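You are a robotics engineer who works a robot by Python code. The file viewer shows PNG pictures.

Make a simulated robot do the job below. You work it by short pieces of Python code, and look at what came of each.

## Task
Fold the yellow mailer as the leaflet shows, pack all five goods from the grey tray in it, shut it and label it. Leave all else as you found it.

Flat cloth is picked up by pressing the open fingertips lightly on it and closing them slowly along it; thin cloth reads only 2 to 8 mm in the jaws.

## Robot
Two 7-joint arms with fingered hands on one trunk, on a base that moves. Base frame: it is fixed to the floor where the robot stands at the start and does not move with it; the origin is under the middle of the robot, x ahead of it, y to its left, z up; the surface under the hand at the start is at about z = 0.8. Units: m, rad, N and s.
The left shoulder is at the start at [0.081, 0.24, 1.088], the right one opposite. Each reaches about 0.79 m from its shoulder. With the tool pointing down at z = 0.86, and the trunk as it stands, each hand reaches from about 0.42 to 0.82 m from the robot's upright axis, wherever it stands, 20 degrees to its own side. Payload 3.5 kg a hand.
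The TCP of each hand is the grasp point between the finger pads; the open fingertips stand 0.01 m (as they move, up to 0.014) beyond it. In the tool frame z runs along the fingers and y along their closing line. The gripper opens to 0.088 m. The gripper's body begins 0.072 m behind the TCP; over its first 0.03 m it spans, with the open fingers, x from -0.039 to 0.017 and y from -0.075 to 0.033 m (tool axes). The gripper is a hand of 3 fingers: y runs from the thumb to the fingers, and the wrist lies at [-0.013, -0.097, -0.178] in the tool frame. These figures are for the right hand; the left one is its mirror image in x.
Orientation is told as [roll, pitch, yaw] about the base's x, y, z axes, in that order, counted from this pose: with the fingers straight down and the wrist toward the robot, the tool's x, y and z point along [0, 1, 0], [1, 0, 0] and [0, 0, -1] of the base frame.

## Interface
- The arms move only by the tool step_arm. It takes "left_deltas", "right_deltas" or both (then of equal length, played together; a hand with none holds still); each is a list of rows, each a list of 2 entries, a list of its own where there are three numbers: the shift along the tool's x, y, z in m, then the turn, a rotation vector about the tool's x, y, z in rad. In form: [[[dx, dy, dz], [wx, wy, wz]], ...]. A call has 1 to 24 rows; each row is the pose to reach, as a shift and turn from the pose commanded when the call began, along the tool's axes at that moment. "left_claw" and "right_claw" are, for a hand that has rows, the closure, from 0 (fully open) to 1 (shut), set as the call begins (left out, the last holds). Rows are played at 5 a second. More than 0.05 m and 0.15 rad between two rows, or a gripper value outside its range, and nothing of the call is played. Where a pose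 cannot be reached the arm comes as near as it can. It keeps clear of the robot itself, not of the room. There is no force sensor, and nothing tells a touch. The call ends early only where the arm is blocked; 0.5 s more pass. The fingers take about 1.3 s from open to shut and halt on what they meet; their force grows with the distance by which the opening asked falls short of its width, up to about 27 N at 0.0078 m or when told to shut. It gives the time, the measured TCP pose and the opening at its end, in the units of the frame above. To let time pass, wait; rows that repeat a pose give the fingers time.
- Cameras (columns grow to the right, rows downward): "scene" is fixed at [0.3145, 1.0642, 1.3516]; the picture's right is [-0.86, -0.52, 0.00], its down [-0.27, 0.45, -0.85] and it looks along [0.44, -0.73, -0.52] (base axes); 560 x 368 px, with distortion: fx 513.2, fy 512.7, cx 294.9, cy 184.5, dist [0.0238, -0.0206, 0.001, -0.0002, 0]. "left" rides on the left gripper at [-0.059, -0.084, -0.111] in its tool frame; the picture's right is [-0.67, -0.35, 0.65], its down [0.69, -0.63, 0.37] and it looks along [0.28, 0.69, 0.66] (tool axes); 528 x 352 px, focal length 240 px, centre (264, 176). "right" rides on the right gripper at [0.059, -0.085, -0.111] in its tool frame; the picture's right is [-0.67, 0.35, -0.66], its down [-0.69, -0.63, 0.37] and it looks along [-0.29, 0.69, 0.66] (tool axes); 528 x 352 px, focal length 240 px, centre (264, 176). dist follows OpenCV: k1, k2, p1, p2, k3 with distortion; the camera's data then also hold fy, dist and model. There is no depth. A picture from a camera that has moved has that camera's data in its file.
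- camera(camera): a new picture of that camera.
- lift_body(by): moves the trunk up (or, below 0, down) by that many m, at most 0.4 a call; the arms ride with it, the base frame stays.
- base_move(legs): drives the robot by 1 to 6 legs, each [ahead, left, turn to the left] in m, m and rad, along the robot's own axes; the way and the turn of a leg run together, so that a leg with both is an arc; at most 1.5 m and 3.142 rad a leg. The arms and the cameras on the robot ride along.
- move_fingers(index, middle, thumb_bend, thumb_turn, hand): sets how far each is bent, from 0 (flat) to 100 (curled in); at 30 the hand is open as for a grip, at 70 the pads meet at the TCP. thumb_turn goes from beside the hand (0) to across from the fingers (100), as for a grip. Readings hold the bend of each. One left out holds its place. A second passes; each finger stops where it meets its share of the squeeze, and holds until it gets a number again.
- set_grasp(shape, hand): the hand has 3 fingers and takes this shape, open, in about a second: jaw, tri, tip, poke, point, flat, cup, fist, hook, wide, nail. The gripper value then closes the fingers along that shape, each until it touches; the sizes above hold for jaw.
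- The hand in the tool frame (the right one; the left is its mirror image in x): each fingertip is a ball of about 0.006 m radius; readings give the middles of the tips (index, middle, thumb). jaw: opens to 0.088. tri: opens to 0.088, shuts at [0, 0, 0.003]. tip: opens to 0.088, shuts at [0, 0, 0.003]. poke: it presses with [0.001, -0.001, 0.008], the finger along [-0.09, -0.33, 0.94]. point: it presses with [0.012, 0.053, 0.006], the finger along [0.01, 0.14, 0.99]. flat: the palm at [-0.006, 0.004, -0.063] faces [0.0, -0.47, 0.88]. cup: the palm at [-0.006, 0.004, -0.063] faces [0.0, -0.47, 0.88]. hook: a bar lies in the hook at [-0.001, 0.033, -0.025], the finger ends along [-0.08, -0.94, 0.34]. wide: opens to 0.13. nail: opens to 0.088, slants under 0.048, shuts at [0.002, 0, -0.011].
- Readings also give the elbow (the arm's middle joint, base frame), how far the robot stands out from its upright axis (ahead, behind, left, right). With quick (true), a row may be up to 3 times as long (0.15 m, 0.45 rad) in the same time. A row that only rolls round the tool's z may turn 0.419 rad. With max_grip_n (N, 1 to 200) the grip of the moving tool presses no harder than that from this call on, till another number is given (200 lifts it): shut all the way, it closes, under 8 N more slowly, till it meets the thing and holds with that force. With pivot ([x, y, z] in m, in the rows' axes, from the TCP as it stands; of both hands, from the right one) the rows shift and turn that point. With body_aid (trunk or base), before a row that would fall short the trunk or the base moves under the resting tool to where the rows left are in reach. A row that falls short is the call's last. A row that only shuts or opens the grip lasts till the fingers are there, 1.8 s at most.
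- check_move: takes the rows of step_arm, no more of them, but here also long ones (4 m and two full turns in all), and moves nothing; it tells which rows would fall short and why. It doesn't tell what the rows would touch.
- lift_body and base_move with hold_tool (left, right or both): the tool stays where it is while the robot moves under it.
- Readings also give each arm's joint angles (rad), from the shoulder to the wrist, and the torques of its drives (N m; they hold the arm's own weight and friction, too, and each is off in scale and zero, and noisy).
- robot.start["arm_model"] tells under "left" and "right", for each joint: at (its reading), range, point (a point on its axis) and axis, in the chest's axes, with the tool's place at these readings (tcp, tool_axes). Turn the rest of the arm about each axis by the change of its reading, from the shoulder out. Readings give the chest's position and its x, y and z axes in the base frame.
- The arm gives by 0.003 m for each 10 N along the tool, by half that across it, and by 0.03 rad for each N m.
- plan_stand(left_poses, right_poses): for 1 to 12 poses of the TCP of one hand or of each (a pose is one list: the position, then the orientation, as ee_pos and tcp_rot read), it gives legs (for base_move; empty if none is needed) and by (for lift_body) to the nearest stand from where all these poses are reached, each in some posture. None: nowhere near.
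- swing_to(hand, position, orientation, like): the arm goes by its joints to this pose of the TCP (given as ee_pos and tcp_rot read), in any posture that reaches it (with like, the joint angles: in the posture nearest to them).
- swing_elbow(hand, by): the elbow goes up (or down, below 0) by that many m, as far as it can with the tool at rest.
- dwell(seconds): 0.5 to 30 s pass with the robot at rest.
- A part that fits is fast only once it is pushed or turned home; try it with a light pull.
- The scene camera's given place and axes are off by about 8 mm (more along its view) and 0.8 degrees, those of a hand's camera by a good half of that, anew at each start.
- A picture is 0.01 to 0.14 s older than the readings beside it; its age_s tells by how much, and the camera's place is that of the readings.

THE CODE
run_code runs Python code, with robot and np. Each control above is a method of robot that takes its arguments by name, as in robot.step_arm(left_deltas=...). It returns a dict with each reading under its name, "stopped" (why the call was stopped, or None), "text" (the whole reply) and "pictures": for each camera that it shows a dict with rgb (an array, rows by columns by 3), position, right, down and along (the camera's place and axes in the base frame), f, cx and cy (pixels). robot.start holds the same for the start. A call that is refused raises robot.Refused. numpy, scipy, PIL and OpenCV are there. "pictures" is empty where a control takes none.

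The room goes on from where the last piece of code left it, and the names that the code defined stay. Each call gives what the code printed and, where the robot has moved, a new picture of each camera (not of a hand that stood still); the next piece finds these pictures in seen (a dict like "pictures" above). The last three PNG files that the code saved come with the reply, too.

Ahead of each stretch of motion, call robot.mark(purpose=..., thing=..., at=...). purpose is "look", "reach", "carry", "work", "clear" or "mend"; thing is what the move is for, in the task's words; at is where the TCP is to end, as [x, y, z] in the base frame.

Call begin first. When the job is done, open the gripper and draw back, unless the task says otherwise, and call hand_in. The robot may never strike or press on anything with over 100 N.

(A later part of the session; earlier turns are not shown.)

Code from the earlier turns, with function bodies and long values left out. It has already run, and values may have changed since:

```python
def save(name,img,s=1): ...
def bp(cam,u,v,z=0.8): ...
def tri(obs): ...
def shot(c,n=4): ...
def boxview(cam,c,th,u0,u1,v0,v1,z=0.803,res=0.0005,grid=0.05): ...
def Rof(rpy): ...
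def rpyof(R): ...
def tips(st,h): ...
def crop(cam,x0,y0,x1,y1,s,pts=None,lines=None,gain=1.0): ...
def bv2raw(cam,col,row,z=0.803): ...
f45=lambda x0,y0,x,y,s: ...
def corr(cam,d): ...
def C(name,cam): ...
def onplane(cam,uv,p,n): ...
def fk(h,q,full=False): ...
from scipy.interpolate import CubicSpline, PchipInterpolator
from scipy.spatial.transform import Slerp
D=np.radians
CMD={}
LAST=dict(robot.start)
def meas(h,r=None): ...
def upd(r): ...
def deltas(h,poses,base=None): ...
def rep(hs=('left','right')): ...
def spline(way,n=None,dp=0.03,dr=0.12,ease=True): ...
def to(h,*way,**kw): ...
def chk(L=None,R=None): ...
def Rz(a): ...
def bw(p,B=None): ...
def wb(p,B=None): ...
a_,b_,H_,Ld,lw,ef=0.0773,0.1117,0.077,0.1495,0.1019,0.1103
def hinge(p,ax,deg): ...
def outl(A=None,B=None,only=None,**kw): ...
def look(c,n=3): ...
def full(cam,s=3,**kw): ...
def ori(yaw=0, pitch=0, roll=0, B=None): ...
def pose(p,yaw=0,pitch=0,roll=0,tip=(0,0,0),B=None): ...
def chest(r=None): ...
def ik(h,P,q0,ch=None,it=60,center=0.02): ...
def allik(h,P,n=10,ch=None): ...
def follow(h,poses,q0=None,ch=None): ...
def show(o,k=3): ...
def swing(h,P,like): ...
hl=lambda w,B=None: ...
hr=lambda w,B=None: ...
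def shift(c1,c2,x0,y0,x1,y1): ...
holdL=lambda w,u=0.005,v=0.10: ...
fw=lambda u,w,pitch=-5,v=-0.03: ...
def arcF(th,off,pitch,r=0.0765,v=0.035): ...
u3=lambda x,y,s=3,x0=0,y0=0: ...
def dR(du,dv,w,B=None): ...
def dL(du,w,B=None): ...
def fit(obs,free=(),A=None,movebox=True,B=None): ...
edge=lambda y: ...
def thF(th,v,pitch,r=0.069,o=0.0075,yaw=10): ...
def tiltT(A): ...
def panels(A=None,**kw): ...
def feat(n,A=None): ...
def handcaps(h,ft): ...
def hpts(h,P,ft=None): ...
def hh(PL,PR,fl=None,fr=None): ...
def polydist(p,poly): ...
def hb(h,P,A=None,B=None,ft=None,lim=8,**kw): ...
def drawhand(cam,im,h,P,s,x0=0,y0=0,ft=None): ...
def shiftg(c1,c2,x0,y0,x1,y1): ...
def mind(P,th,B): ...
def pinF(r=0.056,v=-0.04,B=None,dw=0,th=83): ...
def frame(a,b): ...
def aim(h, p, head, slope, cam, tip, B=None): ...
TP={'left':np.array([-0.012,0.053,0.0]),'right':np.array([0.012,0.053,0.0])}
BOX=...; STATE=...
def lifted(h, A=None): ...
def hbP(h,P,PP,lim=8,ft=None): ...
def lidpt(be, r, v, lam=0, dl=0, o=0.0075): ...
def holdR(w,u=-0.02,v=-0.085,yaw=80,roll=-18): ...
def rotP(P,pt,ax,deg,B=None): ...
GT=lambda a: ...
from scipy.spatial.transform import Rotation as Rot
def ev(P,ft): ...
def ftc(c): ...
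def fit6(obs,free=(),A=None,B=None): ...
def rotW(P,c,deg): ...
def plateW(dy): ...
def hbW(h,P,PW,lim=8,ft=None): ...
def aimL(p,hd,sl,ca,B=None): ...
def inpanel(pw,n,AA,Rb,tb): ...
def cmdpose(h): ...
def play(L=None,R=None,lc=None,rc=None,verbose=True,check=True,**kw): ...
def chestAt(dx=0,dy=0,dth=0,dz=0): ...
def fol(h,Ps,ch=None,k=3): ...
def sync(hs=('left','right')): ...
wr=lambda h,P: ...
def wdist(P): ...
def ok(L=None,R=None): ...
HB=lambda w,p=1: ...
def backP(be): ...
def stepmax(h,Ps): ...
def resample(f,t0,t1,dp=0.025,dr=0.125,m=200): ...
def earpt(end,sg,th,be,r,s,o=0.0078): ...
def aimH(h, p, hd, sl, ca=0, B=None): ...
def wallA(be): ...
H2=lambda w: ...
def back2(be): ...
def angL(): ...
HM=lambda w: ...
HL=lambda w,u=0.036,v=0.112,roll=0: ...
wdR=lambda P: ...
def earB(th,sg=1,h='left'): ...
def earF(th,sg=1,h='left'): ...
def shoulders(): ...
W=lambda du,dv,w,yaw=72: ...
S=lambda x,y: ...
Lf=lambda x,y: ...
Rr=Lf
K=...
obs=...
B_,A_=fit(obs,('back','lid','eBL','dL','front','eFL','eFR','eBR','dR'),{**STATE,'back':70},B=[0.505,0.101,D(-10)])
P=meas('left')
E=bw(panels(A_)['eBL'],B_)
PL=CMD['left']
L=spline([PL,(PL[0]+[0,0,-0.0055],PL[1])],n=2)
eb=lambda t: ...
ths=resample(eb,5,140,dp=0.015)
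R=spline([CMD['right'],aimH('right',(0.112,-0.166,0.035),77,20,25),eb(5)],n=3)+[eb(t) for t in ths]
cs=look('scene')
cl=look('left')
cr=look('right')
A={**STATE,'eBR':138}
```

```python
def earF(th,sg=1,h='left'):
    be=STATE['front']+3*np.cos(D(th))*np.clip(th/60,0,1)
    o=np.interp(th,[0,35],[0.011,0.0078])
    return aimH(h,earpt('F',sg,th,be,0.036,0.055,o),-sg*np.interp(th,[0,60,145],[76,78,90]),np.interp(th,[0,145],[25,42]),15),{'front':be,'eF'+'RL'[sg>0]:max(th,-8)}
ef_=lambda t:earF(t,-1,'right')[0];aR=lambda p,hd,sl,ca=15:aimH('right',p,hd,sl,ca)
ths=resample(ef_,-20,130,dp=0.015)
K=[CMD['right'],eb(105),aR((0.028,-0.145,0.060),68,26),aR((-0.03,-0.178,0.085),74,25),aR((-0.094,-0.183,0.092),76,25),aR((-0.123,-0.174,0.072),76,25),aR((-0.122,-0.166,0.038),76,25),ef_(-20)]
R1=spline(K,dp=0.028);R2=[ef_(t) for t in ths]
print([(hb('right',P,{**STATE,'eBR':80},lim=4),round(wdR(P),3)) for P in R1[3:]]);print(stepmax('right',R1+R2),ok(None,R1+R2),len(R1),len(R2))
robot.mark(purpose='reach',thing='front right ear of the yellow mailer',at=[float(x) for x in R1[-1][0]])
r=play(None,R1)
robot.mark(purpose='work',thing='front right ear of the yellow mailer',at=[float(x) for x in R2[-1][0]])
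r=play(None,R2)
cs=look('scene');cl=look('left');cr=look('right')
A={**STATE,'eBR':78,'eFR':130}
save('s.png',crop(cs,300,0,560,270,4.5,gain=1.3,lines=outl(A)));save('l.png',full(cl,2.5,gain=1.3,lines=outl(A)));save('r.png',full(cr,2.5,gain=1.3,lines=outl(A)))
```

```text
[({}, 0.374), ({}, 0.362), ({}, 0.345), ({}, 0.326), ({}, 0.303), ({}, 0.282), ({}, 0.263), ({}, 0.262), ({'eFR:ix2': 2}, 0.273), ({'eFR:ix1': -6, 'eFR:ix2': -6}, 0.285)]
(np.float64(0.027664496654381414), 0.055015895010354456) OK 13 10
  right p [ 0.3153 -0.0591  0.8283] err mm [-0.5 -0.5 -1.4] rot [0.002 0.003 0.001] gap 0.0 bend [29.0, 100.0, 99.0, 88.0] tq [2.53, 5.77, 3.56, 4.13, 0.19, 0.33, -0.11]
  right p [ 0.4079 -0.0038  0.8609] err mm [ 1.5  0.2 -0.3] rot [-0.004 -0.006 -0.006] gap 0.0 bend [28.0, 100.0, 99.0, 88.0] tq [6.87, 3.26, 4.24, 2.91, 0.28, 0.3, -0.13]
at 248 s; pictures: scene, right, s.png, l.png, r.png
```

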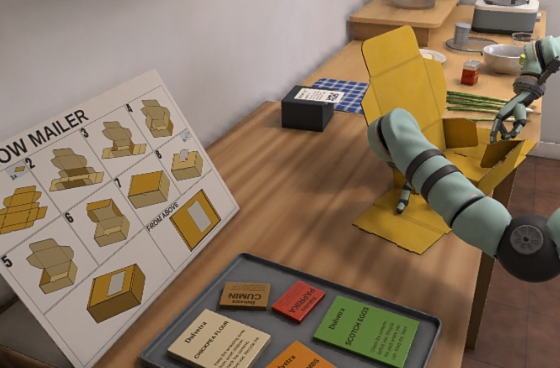

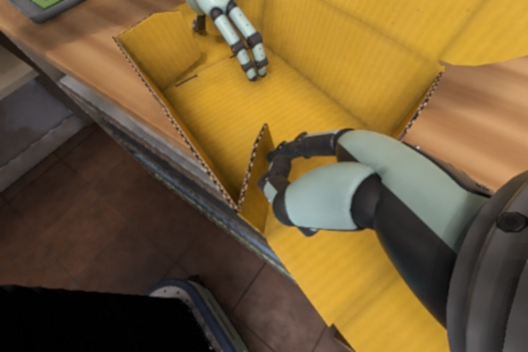

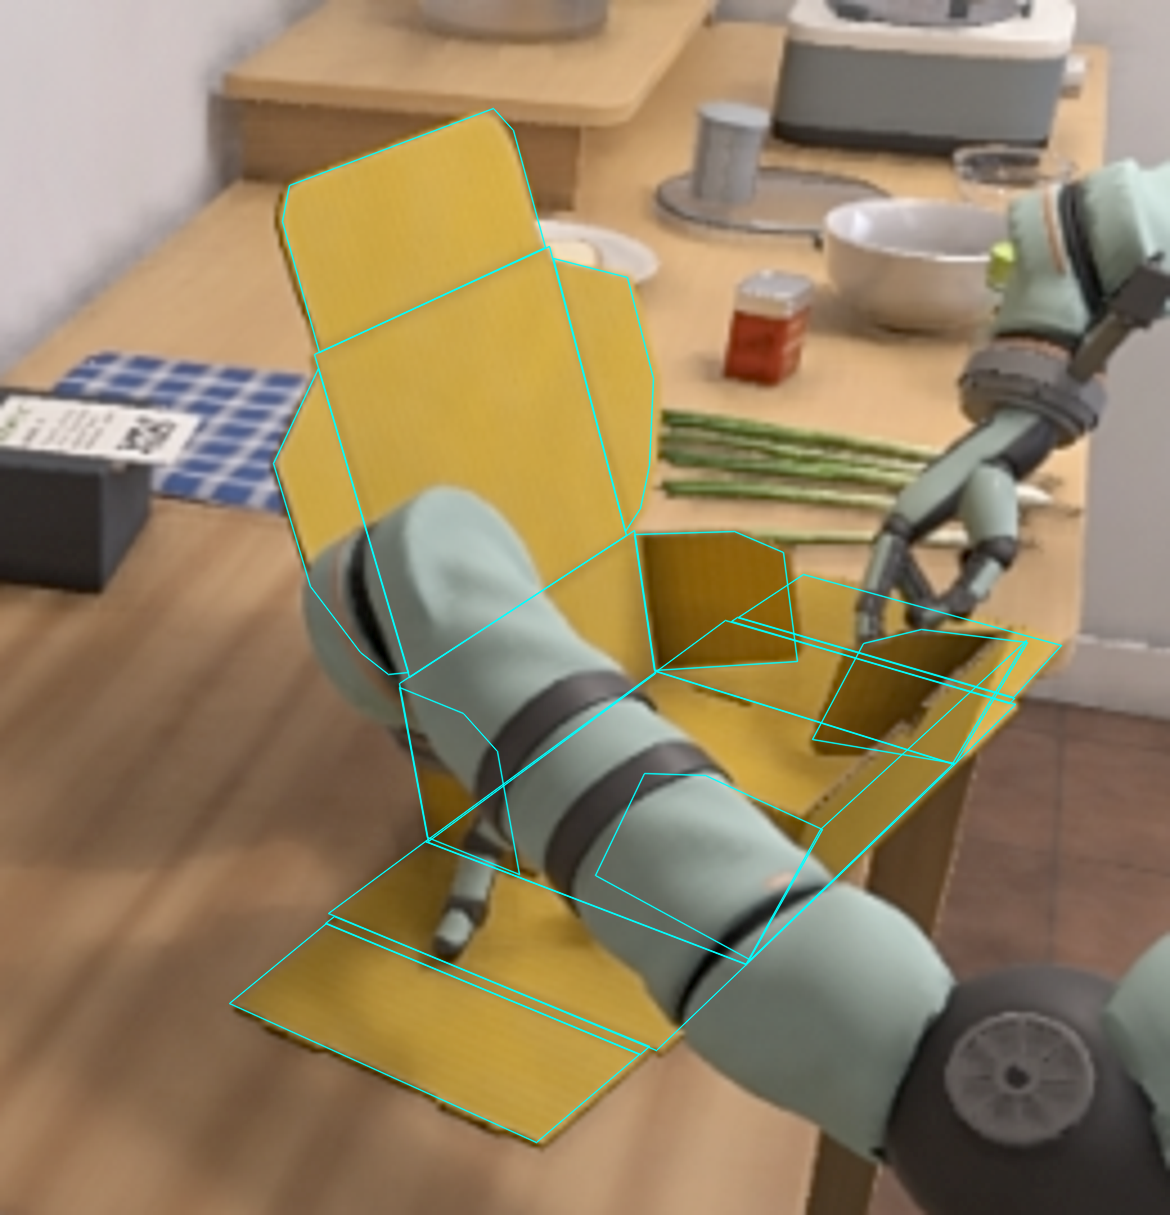

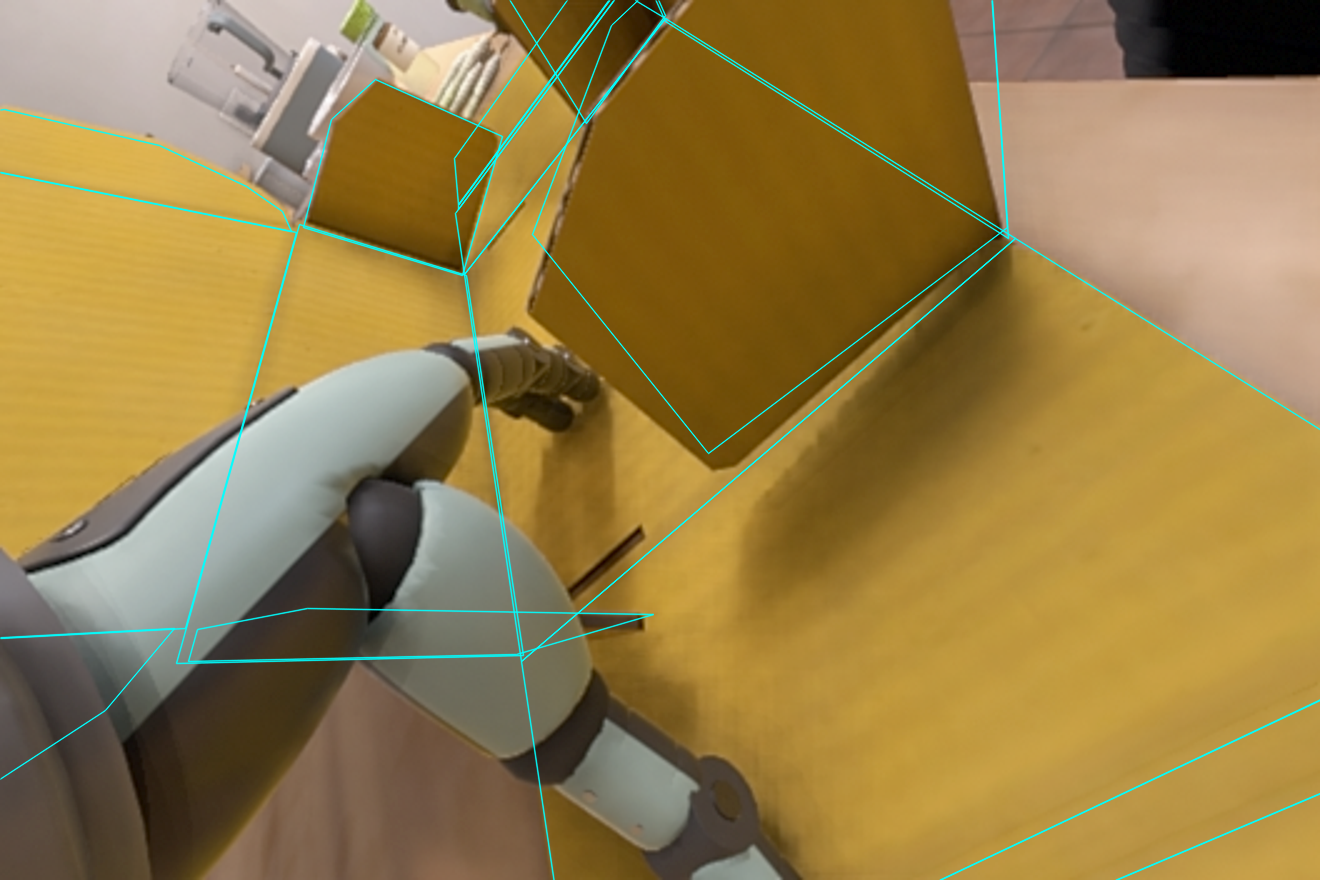

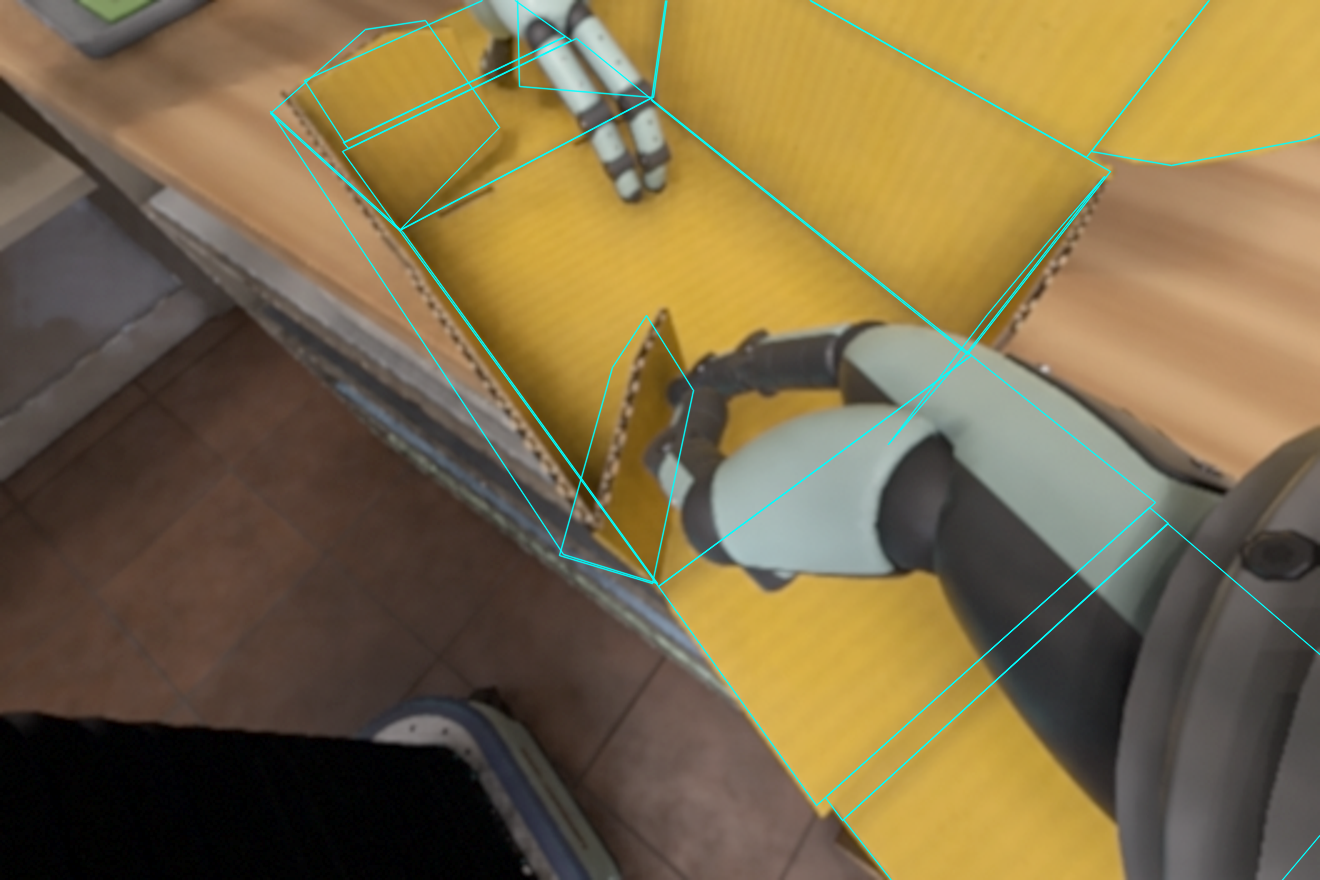

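```python
from scipy.optimize import minimize
STATE.update(eBR=79,eFR=75,front=80)
L1_,L2_,L3_=0.0793,0.007,0.0755
def chain(x):
    a=np.cumsum(np.radians(x));p=[np.array([0,0.0016])]
    for l,t in zip((L1_,L2_,L3_),a): p.append(p[-1]+l*np.array([np.cos(t),np.sin(t)]))
    return np.array(p),a
def sdist(x,c):
    p,a=chain(x);best=None
    for k in range(3):
        e=np.array([np.cos(a[k]),np.sin(a[k])]);l=(L1_,L2_,L3_)[k];t=(c-p[k])@e;tt=np.clip(t,0,l);d=np.linalg.norm(c-p[k]-tt*e);sg=np.sign((c-p[k])@np.array([e[1],-e[0]])) or 1
        if best is None or d<best[0]-1e-9: best=(d,sg*d,k,t)
    return best
def equil(cs_,x0,ks=1.0):
    f=lambda x:(x[0]**2+ks*(x[1]**2+x[2]**2))*1e-4+sum(max(0,0.0073-sdist(x,c)[1])**2 for c in cs_)*2e6
    return minimize(f,x0,method='Nelder-Mead',options=dict(xatol=.05,fatol=1e-6,initial_simplex=np.vstack([x0,x0+np.eye(3)*2]))).x
GAP=0.058
SK=np.array([ # Fq,Fw,rho,u,lam
 [0.120,-0.016,90,-0.046,70],[0.116,0.036,90,-0.046,68],[0.094,0.076,90,-0.046,62],[0.055,0.099,88,-0.044,57],[0.018,0.114,81,-0.036,50],[-0.008,0.117,74,-0.028,44],[-0.029,0.107,52,-0.018,34],[-0.043,0.087,29,-0.010,26],[-0.0495,0.065,9,-0.005,20],[-0.0502,0.046,0,-0.003,17]])
fS=PchipInterpolator(np.arange(len(SK)),SK)
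def FT(t):
    Fq,Fw,rho,u,lam=fS(t);F=np.array([Fq,Fw]);return F,F+GAP*np.array([np.cos(D(rho)),-np.sin(D(rho))])
def sideP(t,sg=-1,k=None,gap=None):
    Fq,Fw,rho,u,lam=fS(t) if k is None else k;gap=gap or GAP
    y=np.array([0,-sg*np.cos(D(rho)),np.sin(D(rho))]);z0=np.array([0,-sg*np.sin(D(rho)),-np.cos(D(rho))]);z=np.cos(D(lam))*z0+np.sin(D(lam))*np.array([1,0,0]);R=np.stack([np.cross(y,z),y,z],1)
    p=np.array([u,sg*(b_+Fq),Fw])-y*gap/2-0.003*z;return (bw(p),Rz(BOX[2])@R)
CH={}
for ks in (0.5,1,2.5):
    x=np.zeros(3);out=[]
    for t in np.arange(0,9.01,0.125):
        F,T=FT(t);x=equil([F,T],x,ks);CH[(ks,t)]=x.copy()
        if t%1==0: sF,sT=sdist(x,F),sdist(x,T);out.append('%d:%s F%d/%.0f T%d/%.0f(%.0f)'%(t,np.round(x).astype(int).tolist(),sF[2],sF[3]*1e3,sT[2],sT[3]*1e3,sT[1]*1e3))
    print(ks,'\n  '.join(out))
fh=ftc(0.49);fh[:,2]=[0.003,0.0033,0.002]
for t in np.arange(0,9.01,0.5):
    x=CH[(1,t)];P=sideP(t);A={**STATE,'sR':x[0],'pR':x[1],'iR':x[2],'eBR':max(79,x[0]),'eFR':max(79,x[0])}
    print(t,{k:v for k,v in hb('right',P,A,ft=fh,lim=3).items() if not k.startswith('table')},np.round(wr('right',P),2),round(wdR(P),2),hh(CMD['left'],P,fr=fh)[0])
```

```text
0.5 0:[0, 0, 0] F2/34 T2/34(76)
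  1:[14, 10, 8] F2/34 T2/3(56)
  2:[27, 24, 20] F2/37 T0/91(31)
  3:[41, 37, 32] F2/39 T0/69(7)
  4:[71, 26, 21] F2/31 T0/61(7)
  5:[89, 14, 15] F2/29 T0/60(7)
  6:[91, 34, 29] F2/31 T0/60(7)
  7:[90, 53, 46] F2/37 T0/57(7)
  8:[89, 64, 59] F2/47 T0/54(7)
  9:[89, 70, 67] F2/58 T0/44(7)
1 0:[0, 0, 0] F2/34 T2/34(76)
  1:[17, 6, 5] F2/34 T2/8(59)
  2:[35, 12, 10] F2/33 T0/87(41)
  3:[55, 20, 15] F2/26 T0/65(24)
  4:[71, 23, 24] F2/31 T0/61(7)
  5:[89, 16, 12] F2/29 T0/60(7)
  6:[91, 34, 29] F2/31 T0/60(7)
  7:[90, 52, 46] F2/37 T0/57(7)
  8:[89, 64, 59] F2/47 T0/54(7)
  9:[89, 70, 68] F2/58 T0/44(7)
2.5 0:[0, 0, 0] F2/34 T2/34(76)
  1:[19, 3, 2] F2/34 T2/11(61)
  2:[39, 5, 4] F2/33 T0/83(46)
  3:[60, 9, 6] F2/25 T0/63(30)
  4:[80, 10, 8] F2/27 T0/59(17)
  5:[91, 12, 10] F2/29 T0/59(9)
  6:[104, 12, 9] F2/22 T0/56(21)
  7:[119, 8, 4] F2/8 T0/46(35)
  8:[133, 1, 0] F1/1 T0/34(43)
  9:[145, 0, 0] F0/67 T0/19(41)
0.0 {'iR:ix1': 2, 'iR:ix2': 1, 'iR:mid1': -8, 'iR:mid2': -8, 'iR:mid3': 1} [ 0.24 -0.17  0.66] 0.47 274
0.5 {'iR:ix1': -2, 'iR:ix2': -8, 'iR:ix3': -5, 'iR:mid1': -3, 'iR:mid2': -8, 'iR:mid3': -7} [ 0.25 -0.17  0.69] 0.45 271
1.0 {'iR:ix1': -1, 'iR:ix2': -6, 'iR:ix3': -5, 'iR:mid1': -8, 'iR:mid2': -7, 'iR:mid3': -3} [ 0.25 -0.17  0.71] 0.43 269
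1.5 {'iR:ix1': 0, 'iR:ix2': -5, 'iR:ix3': -4, 'iR:mid1': 0, 'iR:mid2': 0, 'iR:mid3': 1} [ 0.25 -0.17  0.73] 0.41 263
2.0 {'iR:ix2': -3, 'iR:ix3': -2} [ 0.26 -0.16  0.75] 0.4 252
2.5 {'iR:ix2': -1, 'iR:ix3': -3} [ 0.26 -0.15  0.76] 0.39 235
3.0 {'iR:ix2': 1, 'iR:ix3': -3} [ 0.27 -0.14  0.78] 0.38 217
3.5 {'iR:ix2': 2, 'iR:ix3': -3} [ 0.28 -0.14  0.79] 0.38 202
4.0 {'sR:th3': 1, 'iR:ix3': -3} [ 0.29 -0.14  0.81] 0.37 190
4.5 {'sR:th3': 1, 'iR:ix3': -3} [ 0.31 -0.14  0.82] 0.37 179
5.0 {'eFR:th3': 3, 'sR:th3': 1, 'iR:ix3': -3} [ 0.32 -0.14  0.83] 0.37 169
5.5 {'eFR:th3': 3, 'sR:th3': 1, 'iR:ix3': -3} [ 0.33 -0.16  0.86] 0.36 157
6.0 {'eFR:th3': 3, 'sR:th3': 1, 'iR:ix3': -2} [ 0.35 -0.16  0.9 ] 0.35 145
6.5 {'eFR:th3': 3, 'sR:th3': 1, 'iR:ix3': -2} [ 0.37 -0.16  0.94] 0.35 134
7.0 {'sR:th3': 1, 'iR:ix3': -2} [ 0.38 -0.15  0.97] 0.35 124
7.5 {'sR:th3': 1, 'iR:ix3': -1, 'iR:mid3': 3} [ 0.4  -0.12  1.  ] 0.36 111
8.0 {'sR:th3': 1, 'iR:ix3': -1, 'iR:mid3': 2} [ 0.42 -0.1   1.02] 0.38 102
8.5 {'sR:th3': 1, 'iR:ix3': -1, 'iR:mid3': 2} [ 0.42 -0.09  1.02] 0.39 97
9.0 {'sR:th1': 3, 'sR:th3': 1, 'pR:th1': 3, 'iR:ix3': -1, 'iR:mid3': 2} [ 0.43 -0.08  1.02] 0.4 93
at 248 s; pictures: none, as the robot has not moved
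```

```python
SK[0,1]=-0.030;fS=PchipInterpolator(np.arange(len(SK)),SK)
W0=aR((-0.035,-0.165,0.085),80,30)
Ra=spline([CMD['right'],ef_(100),W0],dp=0.028)
S0=sideP(0);pre=sideP(0,k=[0.120,-0.030,90,-0.112,70])
mid1=sideP(0,k=[0.085,0.085,50,-0.10,45]);mid2=sideP(0,k=[0.115,0.02,82,-0.125,62])
Rb_=spline([W0,mid1,mid2,pre,S0],dp=0.03,dr=0.13)
def nb(P,ft):
    p,r_,n=hpts('right',P,ft)
    d1=np.sqrt(np.maximum(0,0.38-p[:,0])**2+np.maximum(0,p[:,1]+0.17)**2+np.maximum(0,p[:,2]-0.8)**2)-r_
    e=(p[:,0]-(0.441-0.138*p[:,1]))*0.99;d2=np.sqrt(np.maximum(0,-e)**2+np.maximum(0,p[:,2]-0.8)**2)-r_
    return round(d1.min()*1e3),round(d2.min()*1e3)
for P in Rb_: print(np.round(wb(P[0]),3),round(wdR(P),3),{k:v for k,v in hb('right',P,STATE,ft=fh,lim=6).items() if not k.startswith('table')},nb(P,fh))
ts=resample(sideP,0,9,dp=0.013,dr=0.1);Rs=[sideP(t) for t in ts];print(len(ts),[nb(P,fh) for P in Rs[:16]])
print(ok(None,Ra+Rb_));print(ok(None,Ra+Rb_+Rs));o=follow('right',Ra+Rb_+Rs);show(o,4)
```

```text
[-0.079 -0.198  0.089] 0.337 {} (110, 73)
[-0.079 -0.198  0.089] 0.327 {} (114, 76)
[-0.079 -0.199  0.088] 0.316 {} (111, 79)
[-0.08  -0.199  0.088] 0.306 {} (109, 81)
[-0.081 -0.2    0.087] 0.295 {} (105, 83)
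[-0.082 -0.201  0.086] 0.285 {} (102, 85)
[-0.083 -0.202  0.085] 0.276 {} (98, 88)
[-0.084 -0.203  0.084] 0.268 {} (94, 90)
[-0.086 -0.205  0.083] 0.261 {} (90, 93)
[-0.088 -0.206  0.081] 0.257 {} (86, 95)
[-0.09  -0.208  0.079] 0.255 {} (81, 97)
[-0.092 -0.209  0.077] 0.255 {} (76, 99)
[-0.094 -0.211  0.074] 0.258 {} (72, 97)
[-0.096 -0.213  0.071] 0.264 {} (67, 96)
[-0.099 -0.214  0.069] 0.272 {} (63, 94)
[-0.101 -0.216  0.065] 0.281 {} (58, 93)
[-0.104 -0.218  0.061] 0.292 {} (55, 93)
[-0.11  -0.221  0.052] 0.307 {} (54, 95)
[-0.116 -0.224  0.039] 0.326 {} (56, 98)
[-0.122 -0.228  0.023] 0.35 {} (60, 103)
[-0.127 -0.23   0.006] 0.376 {} (63, 105)
[-0.128 -0.232 -0.011] 0.403 {} (63, 104)
[-0.123 -0.233 -0.041] 0.438 {} (56, 99)
[-0.115 -0.233 -0.059] 0.463 {} (49, 93)
[-0.1   -0.233 -0.059] 0.467 {} (41, 79)
[-0.077 -0.233 -0.059] 0.475 {} (31, 57)
[-0.049 -0.233 -0.059] 0.485 {'iR:mid1': 4, 'iR:mid2': 5} (19, 30)
31 [(20, 30), (20, 30), (21, 30), (25, 31), (29, 30), (32, 30), (35, 28), (40, 27), (38, 29), (38, 32), (38, 34), (41, 36), (44, 38), (44, 40), (40, 43), (38, 45)]
OK
OK
   0 [ 1.08  1.09 -1.01  1.99  1.87 -0.99  1.13] e0.000 m0.52 [ 0.23 -0.39  1.02]
   4 [ 0.79  1.29 -0.71  2.13  1.96 -0.86  0.92] e0.000 m0.38 [ 0.16 -0.44  1.03]
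   8 [ 0.61  1.31 -0.58  2.29  1.51 -0.69  0.85] e0.000 m0.22 [ 0.13 -0.44  1.01]
   12 [ 0.31  1.2  -0.4   2.4   1.03 -0.56  0.65] e0.000 m0.11 [ 0.08 -0.44  0.97]
   16 [ 0.06  1.08 -0.36  2.4   0.65 -0.21  0.19] e0.000 m0.11 [ 0.02 -0.42  0.93]
   20 [-0.07  0.97 -0.42  2.27  0.27  0.3  -0.2 ] e0.000 m0.24 [-0.02 -0.4   0.91]
   24 [-0.2   0.61 -0.5   1.93  0.06  0.95 -0.47] e0.000 m0.59 [-0.07 -0.31  0.85]
   28 [-0.07  0.35 -0.52  1.48 -0.02  1.37 -0.6 ] e0.000 m0.75 [-0.03 -0.24  0.8 ]
   32 [ 0.03  0.37 -0.49  1.51  0.1   1.23 -0.56] e0.000 m0.77 [ 0.01 -0.25  0.8 ]
   36 [ 0.    0.44 -0.48  1.74  0.21  1.04 -0.53] e0.000 m0.78 [-0.   -0.27  0.81]
   40 [ 0.05  0.49 -0.52  1.87  0.29  0.87 -0.47] e0.000 m0.65 [ 0.01 -0.28  0.81]
   44 [ 0.16  0.52 -0.57  1.94  0.35  0.66 -0.42] e0.000 m0.58 [ 0.04 -0.29  0.82]
   48 [ 0.37  0.69 -0.65  1.99  0.47  0.33 -0.25] e0.000 m0.52 [ 0.11 -0.34  0.85]
   52 [ 0.66  0.93 -0.81  2.07  0.63 -0.04 -0.03] e0.000 m0.45 [ 0.17 -0.38  0.92]
   56 [ 1.12  1.06 -1.15  2.07  0.94 -0.34  0.08] e0.000 m0.45 [ 0.24 -0.39  1.02]
   60 [ 1.48  0.97 -1.38  1.96  1.38 -0.7   0.05] e0.000 m0.55 [ 0.3  -0.35  1.08]
   61 [ 1.51  0.92 -1.4   1.91  1.46 -0.8   0.05] e0.000 m0.60 [ 0.31 -0.33  1.08]
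at 248 s; pictures: scene
```

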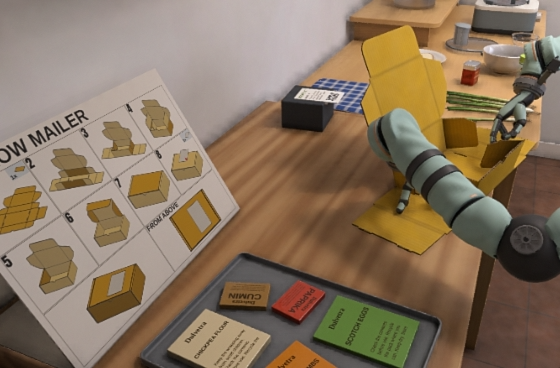

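```python
def slerpP(P,Q,s,p=None): return (P[0]+(Q[0]-P[0])*s if p is None else bw(p),Slerp([0,1],Rot.from_matrix([P[1],Q[1]]))(s).as_matrix())
print(Rot.from_matrix(W0[1].T@pre[1]).magnitude())
cand=spline([W0,slerpP(W0,pre,0.4,(-0.112,-0.225,0.075)),slerpP(W0,pre,0.75,(-0.135,-0.235,0.0)),pre,S0],dp=0.03,dr=0.135)
info=[(round(wdR(P),3),{k:v for k,v in hb('right',P,STATE,ft=ftc(0.3),lim=6).items() if not k.startswith('table')},nb(P,ftc(0.3))) for P in cand];print(len(cand),info)
good=min(i[0] for i in info)>0.25 and min(min(i[2]) for i in info)>15 and ok(None,Ra+cand+Rs)=='OK' and all(not i[1] for i in info[:-1]);print(good)
Rb2=cand if good else Rb_
robot.mark(purpose='reach',thing='right side wall of the yellow mailer',at=[float(x) for x in S0[0]])
r=play(None,Ra);r=upd(robot.set_grasp(shape='jaw',hand='right'))
r=play(None,Rb2,rc=0.49);print(LAST['right_fingertips'],wb(tips(LAST,'right')),LAST['right_joint angles'],LAST['right_elbow'])
cs=look('scene');cl=look('left');cr=look('right')
save('s.png',crop(cs,300,0,560,270,4.5,gain=1.3,lines=outl(STATE)));save('l.png',full(cl,2.5,gain=1.3,lines=outl(STATE)));save('r.png',full(cr,2.5,gain=1.5,lines=outl(STATE)))
```

```text
2.020700685930674
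20 [(0.327, {}, (107, 71)), (0.306, {}, (107, 75)), (0.285, {}, (105, 78)), (0.266, {}, (104, 82)), (0.248, {}, (102, 86)), (0.233, {}, (100, 90)), (0.222, {}, (97, 94)), (0.218, {}, (94, 97)), (0.224, {}, (89, 98)), (0.24, {}, (79, 97)), (0.264, {}, (70, 96)), (0.294, {}, (62, 96)), (0.325, {}, (57, 97)), (0.361, {}, (53, 96)), (0.4, {}, (51, 95)), (0.434, {}, (50, 93)), (0.461, {}, (49, 90)), (0.467, {}, (42, 76)), (0.475, {}, (32, 53)), (0.485, {'iR:mid1': 2, 'iR:mid2': 3}, (19, 27))]
False
  right p [ 0.3949 -0.0832  0.8888] err mm [ 0.3  0.1 -0.2] rot [ 0.001 -0.006 -0.   ] gap 0.0805 bend [29.0, 100.0, 99.0, 88.0] tq [4.61, 4.89, 4.65, 1.81, 0.33, 0.3, -0.13]
  right p [ 0.4215 -0.1224  0.743 ] err mm [3.7 0.5 2. ] rot [-0.001 -0.003 -0.004] gap 0.0443 bend [50.0, 49.0, 50.0, 100.0] tq [0.05, 0.12, 0.15, 6.78, 0.22, 0.37, -0.08]
[[0.0048, 0.0274, 0.0035], [-0.0093, 0.0284, 0.0043], [0.0001, -0.0288, 0.0038]] [[-0.0436 -0.2258 -0.0296]
 [-0.0381 -0.2388 -0.0286]
 [-0.0416 -0.2301 -0.0858]] [0.012, 0.215, -0.33, 1.388, -0.171, 1.278, -0.396] [0.0022, -0.2087, 0.7931]
at 257 s; pictures: scene, right, s.png, l.png, r.png
```

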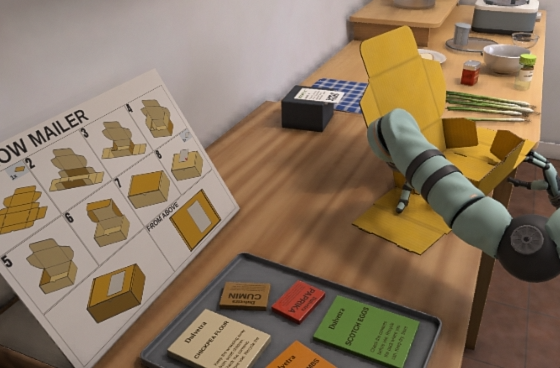

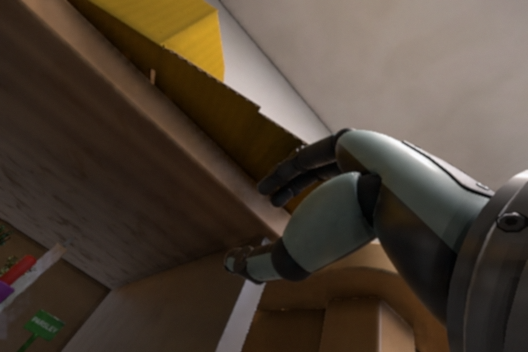

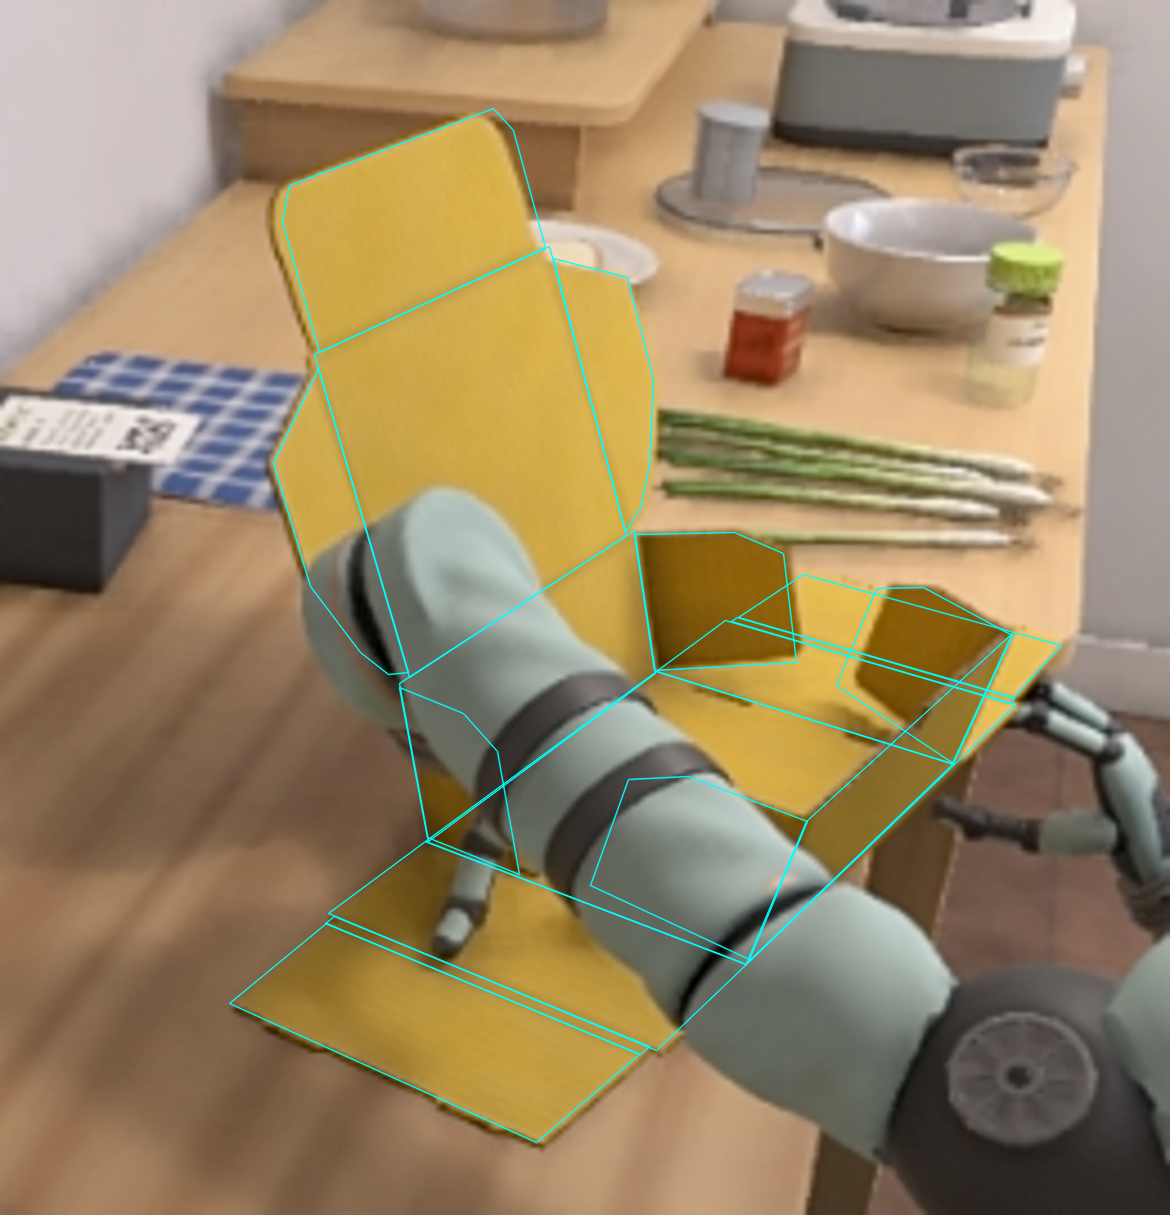

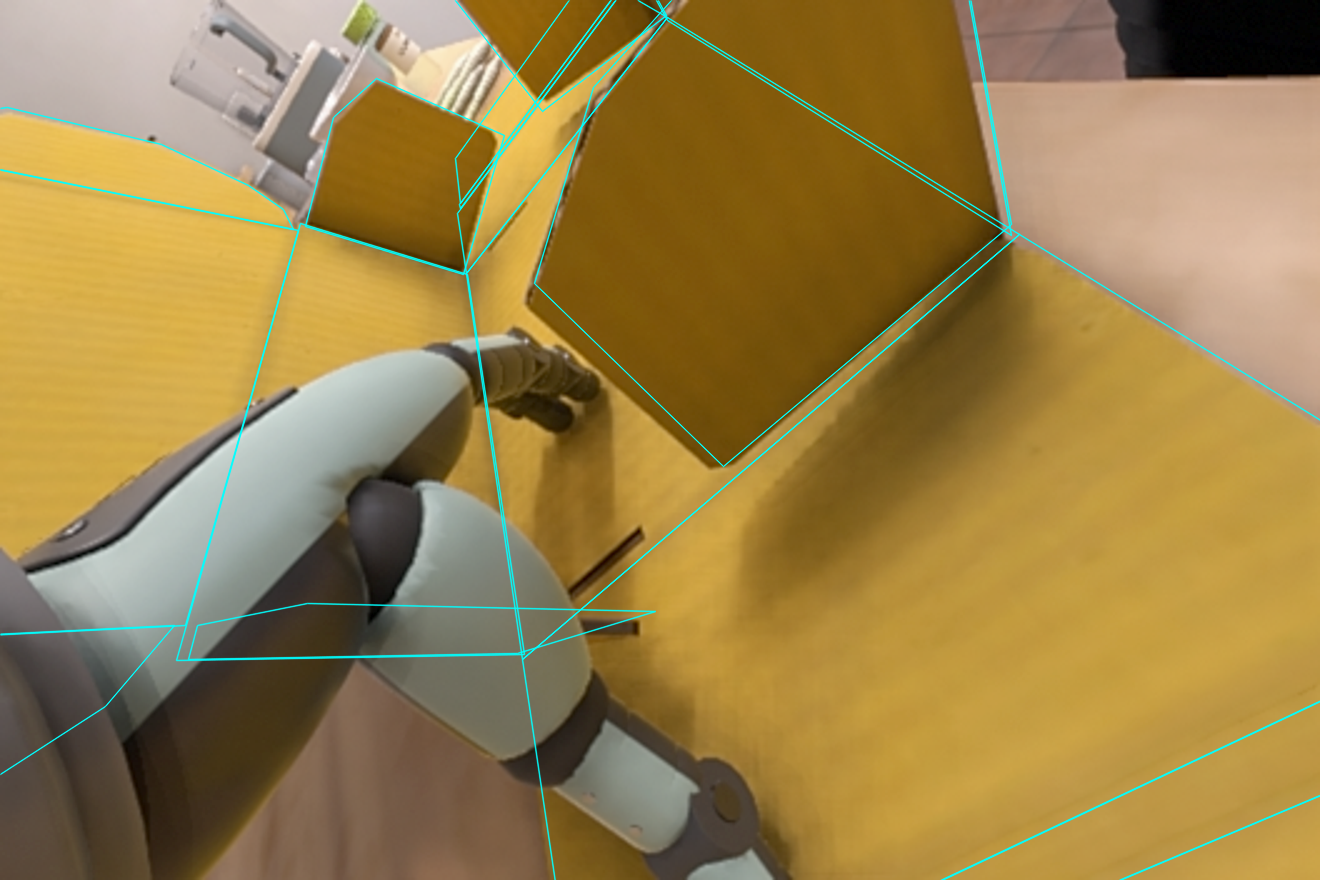

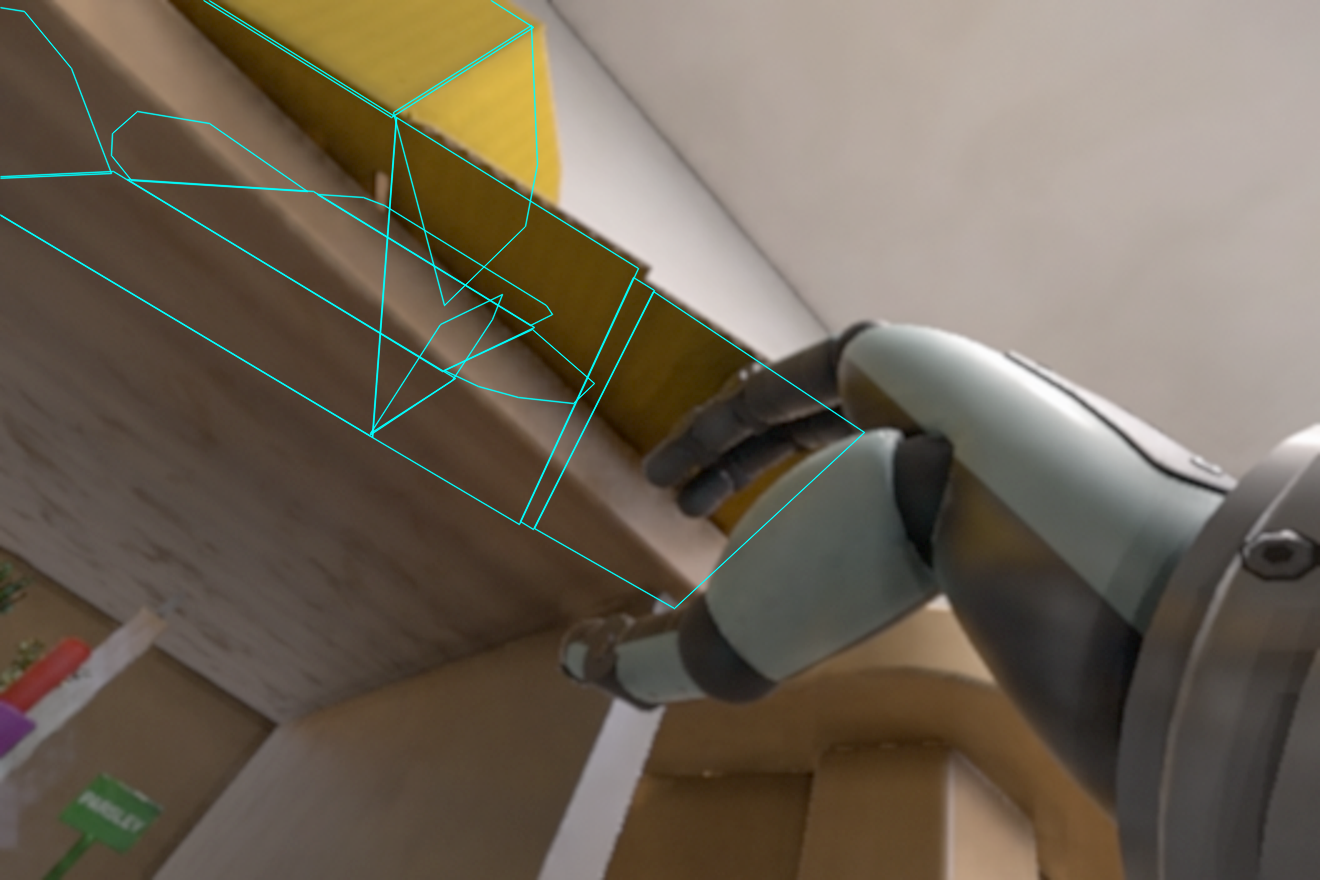

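```python
STATE.update(eFR=58,back=72)
ts=resample(sideP,0,5,dp=0.013,dr=0.1);Rs=[sideP(t) for t in ts];print(len(ts))
robot.mark(purpose='work',thing='right side wall of the yellow mailer',at=[float(x) for x in Rs[-1][0]])
r=play(None,Rs);rep(['left']);print(wb(tips(LAST,'right')),LAST['right_joint angles'])
cs=look('scene');cl=look('left');cr=look('right')
A={**STATE,'sR':89,'pR':16,'iR':14,'eBR':90,'eFR':90}
save('s.png',crop(cs,380,50,560,220,7,gain=1.3,lines=outl(A)));save('l.png',full(cl,2.5,gain=1.3,lines=outl(A)));save('r.png',full(cr,2.5,gain=1.5,lines=outl(A)))
```

```text
17
  right p [ 0.4586 -0.009   0.8892] err mm [ 1.   0.3 -0.5] rot [-0.003 -0.005 -0.009] gap 0.0446 bend [50.0, 49.0, 50.0, 100.0] tq [2.7, 1.38, 0.85, 6.95, 0.23, 0.22, -0.08]
  left p [0.5512 0.2089 0.7977] err mm [ 1.4 -1.4  5.2] rot [-0.017 -0.005  0.005] gap 0.1275 bend [15.0, 17.0, 0.0, 100.0] tq [7.97, 5.67, 2.35, 1.45, -0.96, -0.6, 0.09]
[[-0.0299 -0.1001  0.1147]
 [-0.0198 -0.1089  0.1177]
 [-0.0265 -0.1186  0.0608]] [0.255, 0.532, -0.527, 1.977, 0.059, 0.361, 0.044]
at 261 s; pictures: scene, right, s.png, l.png, r.png
```

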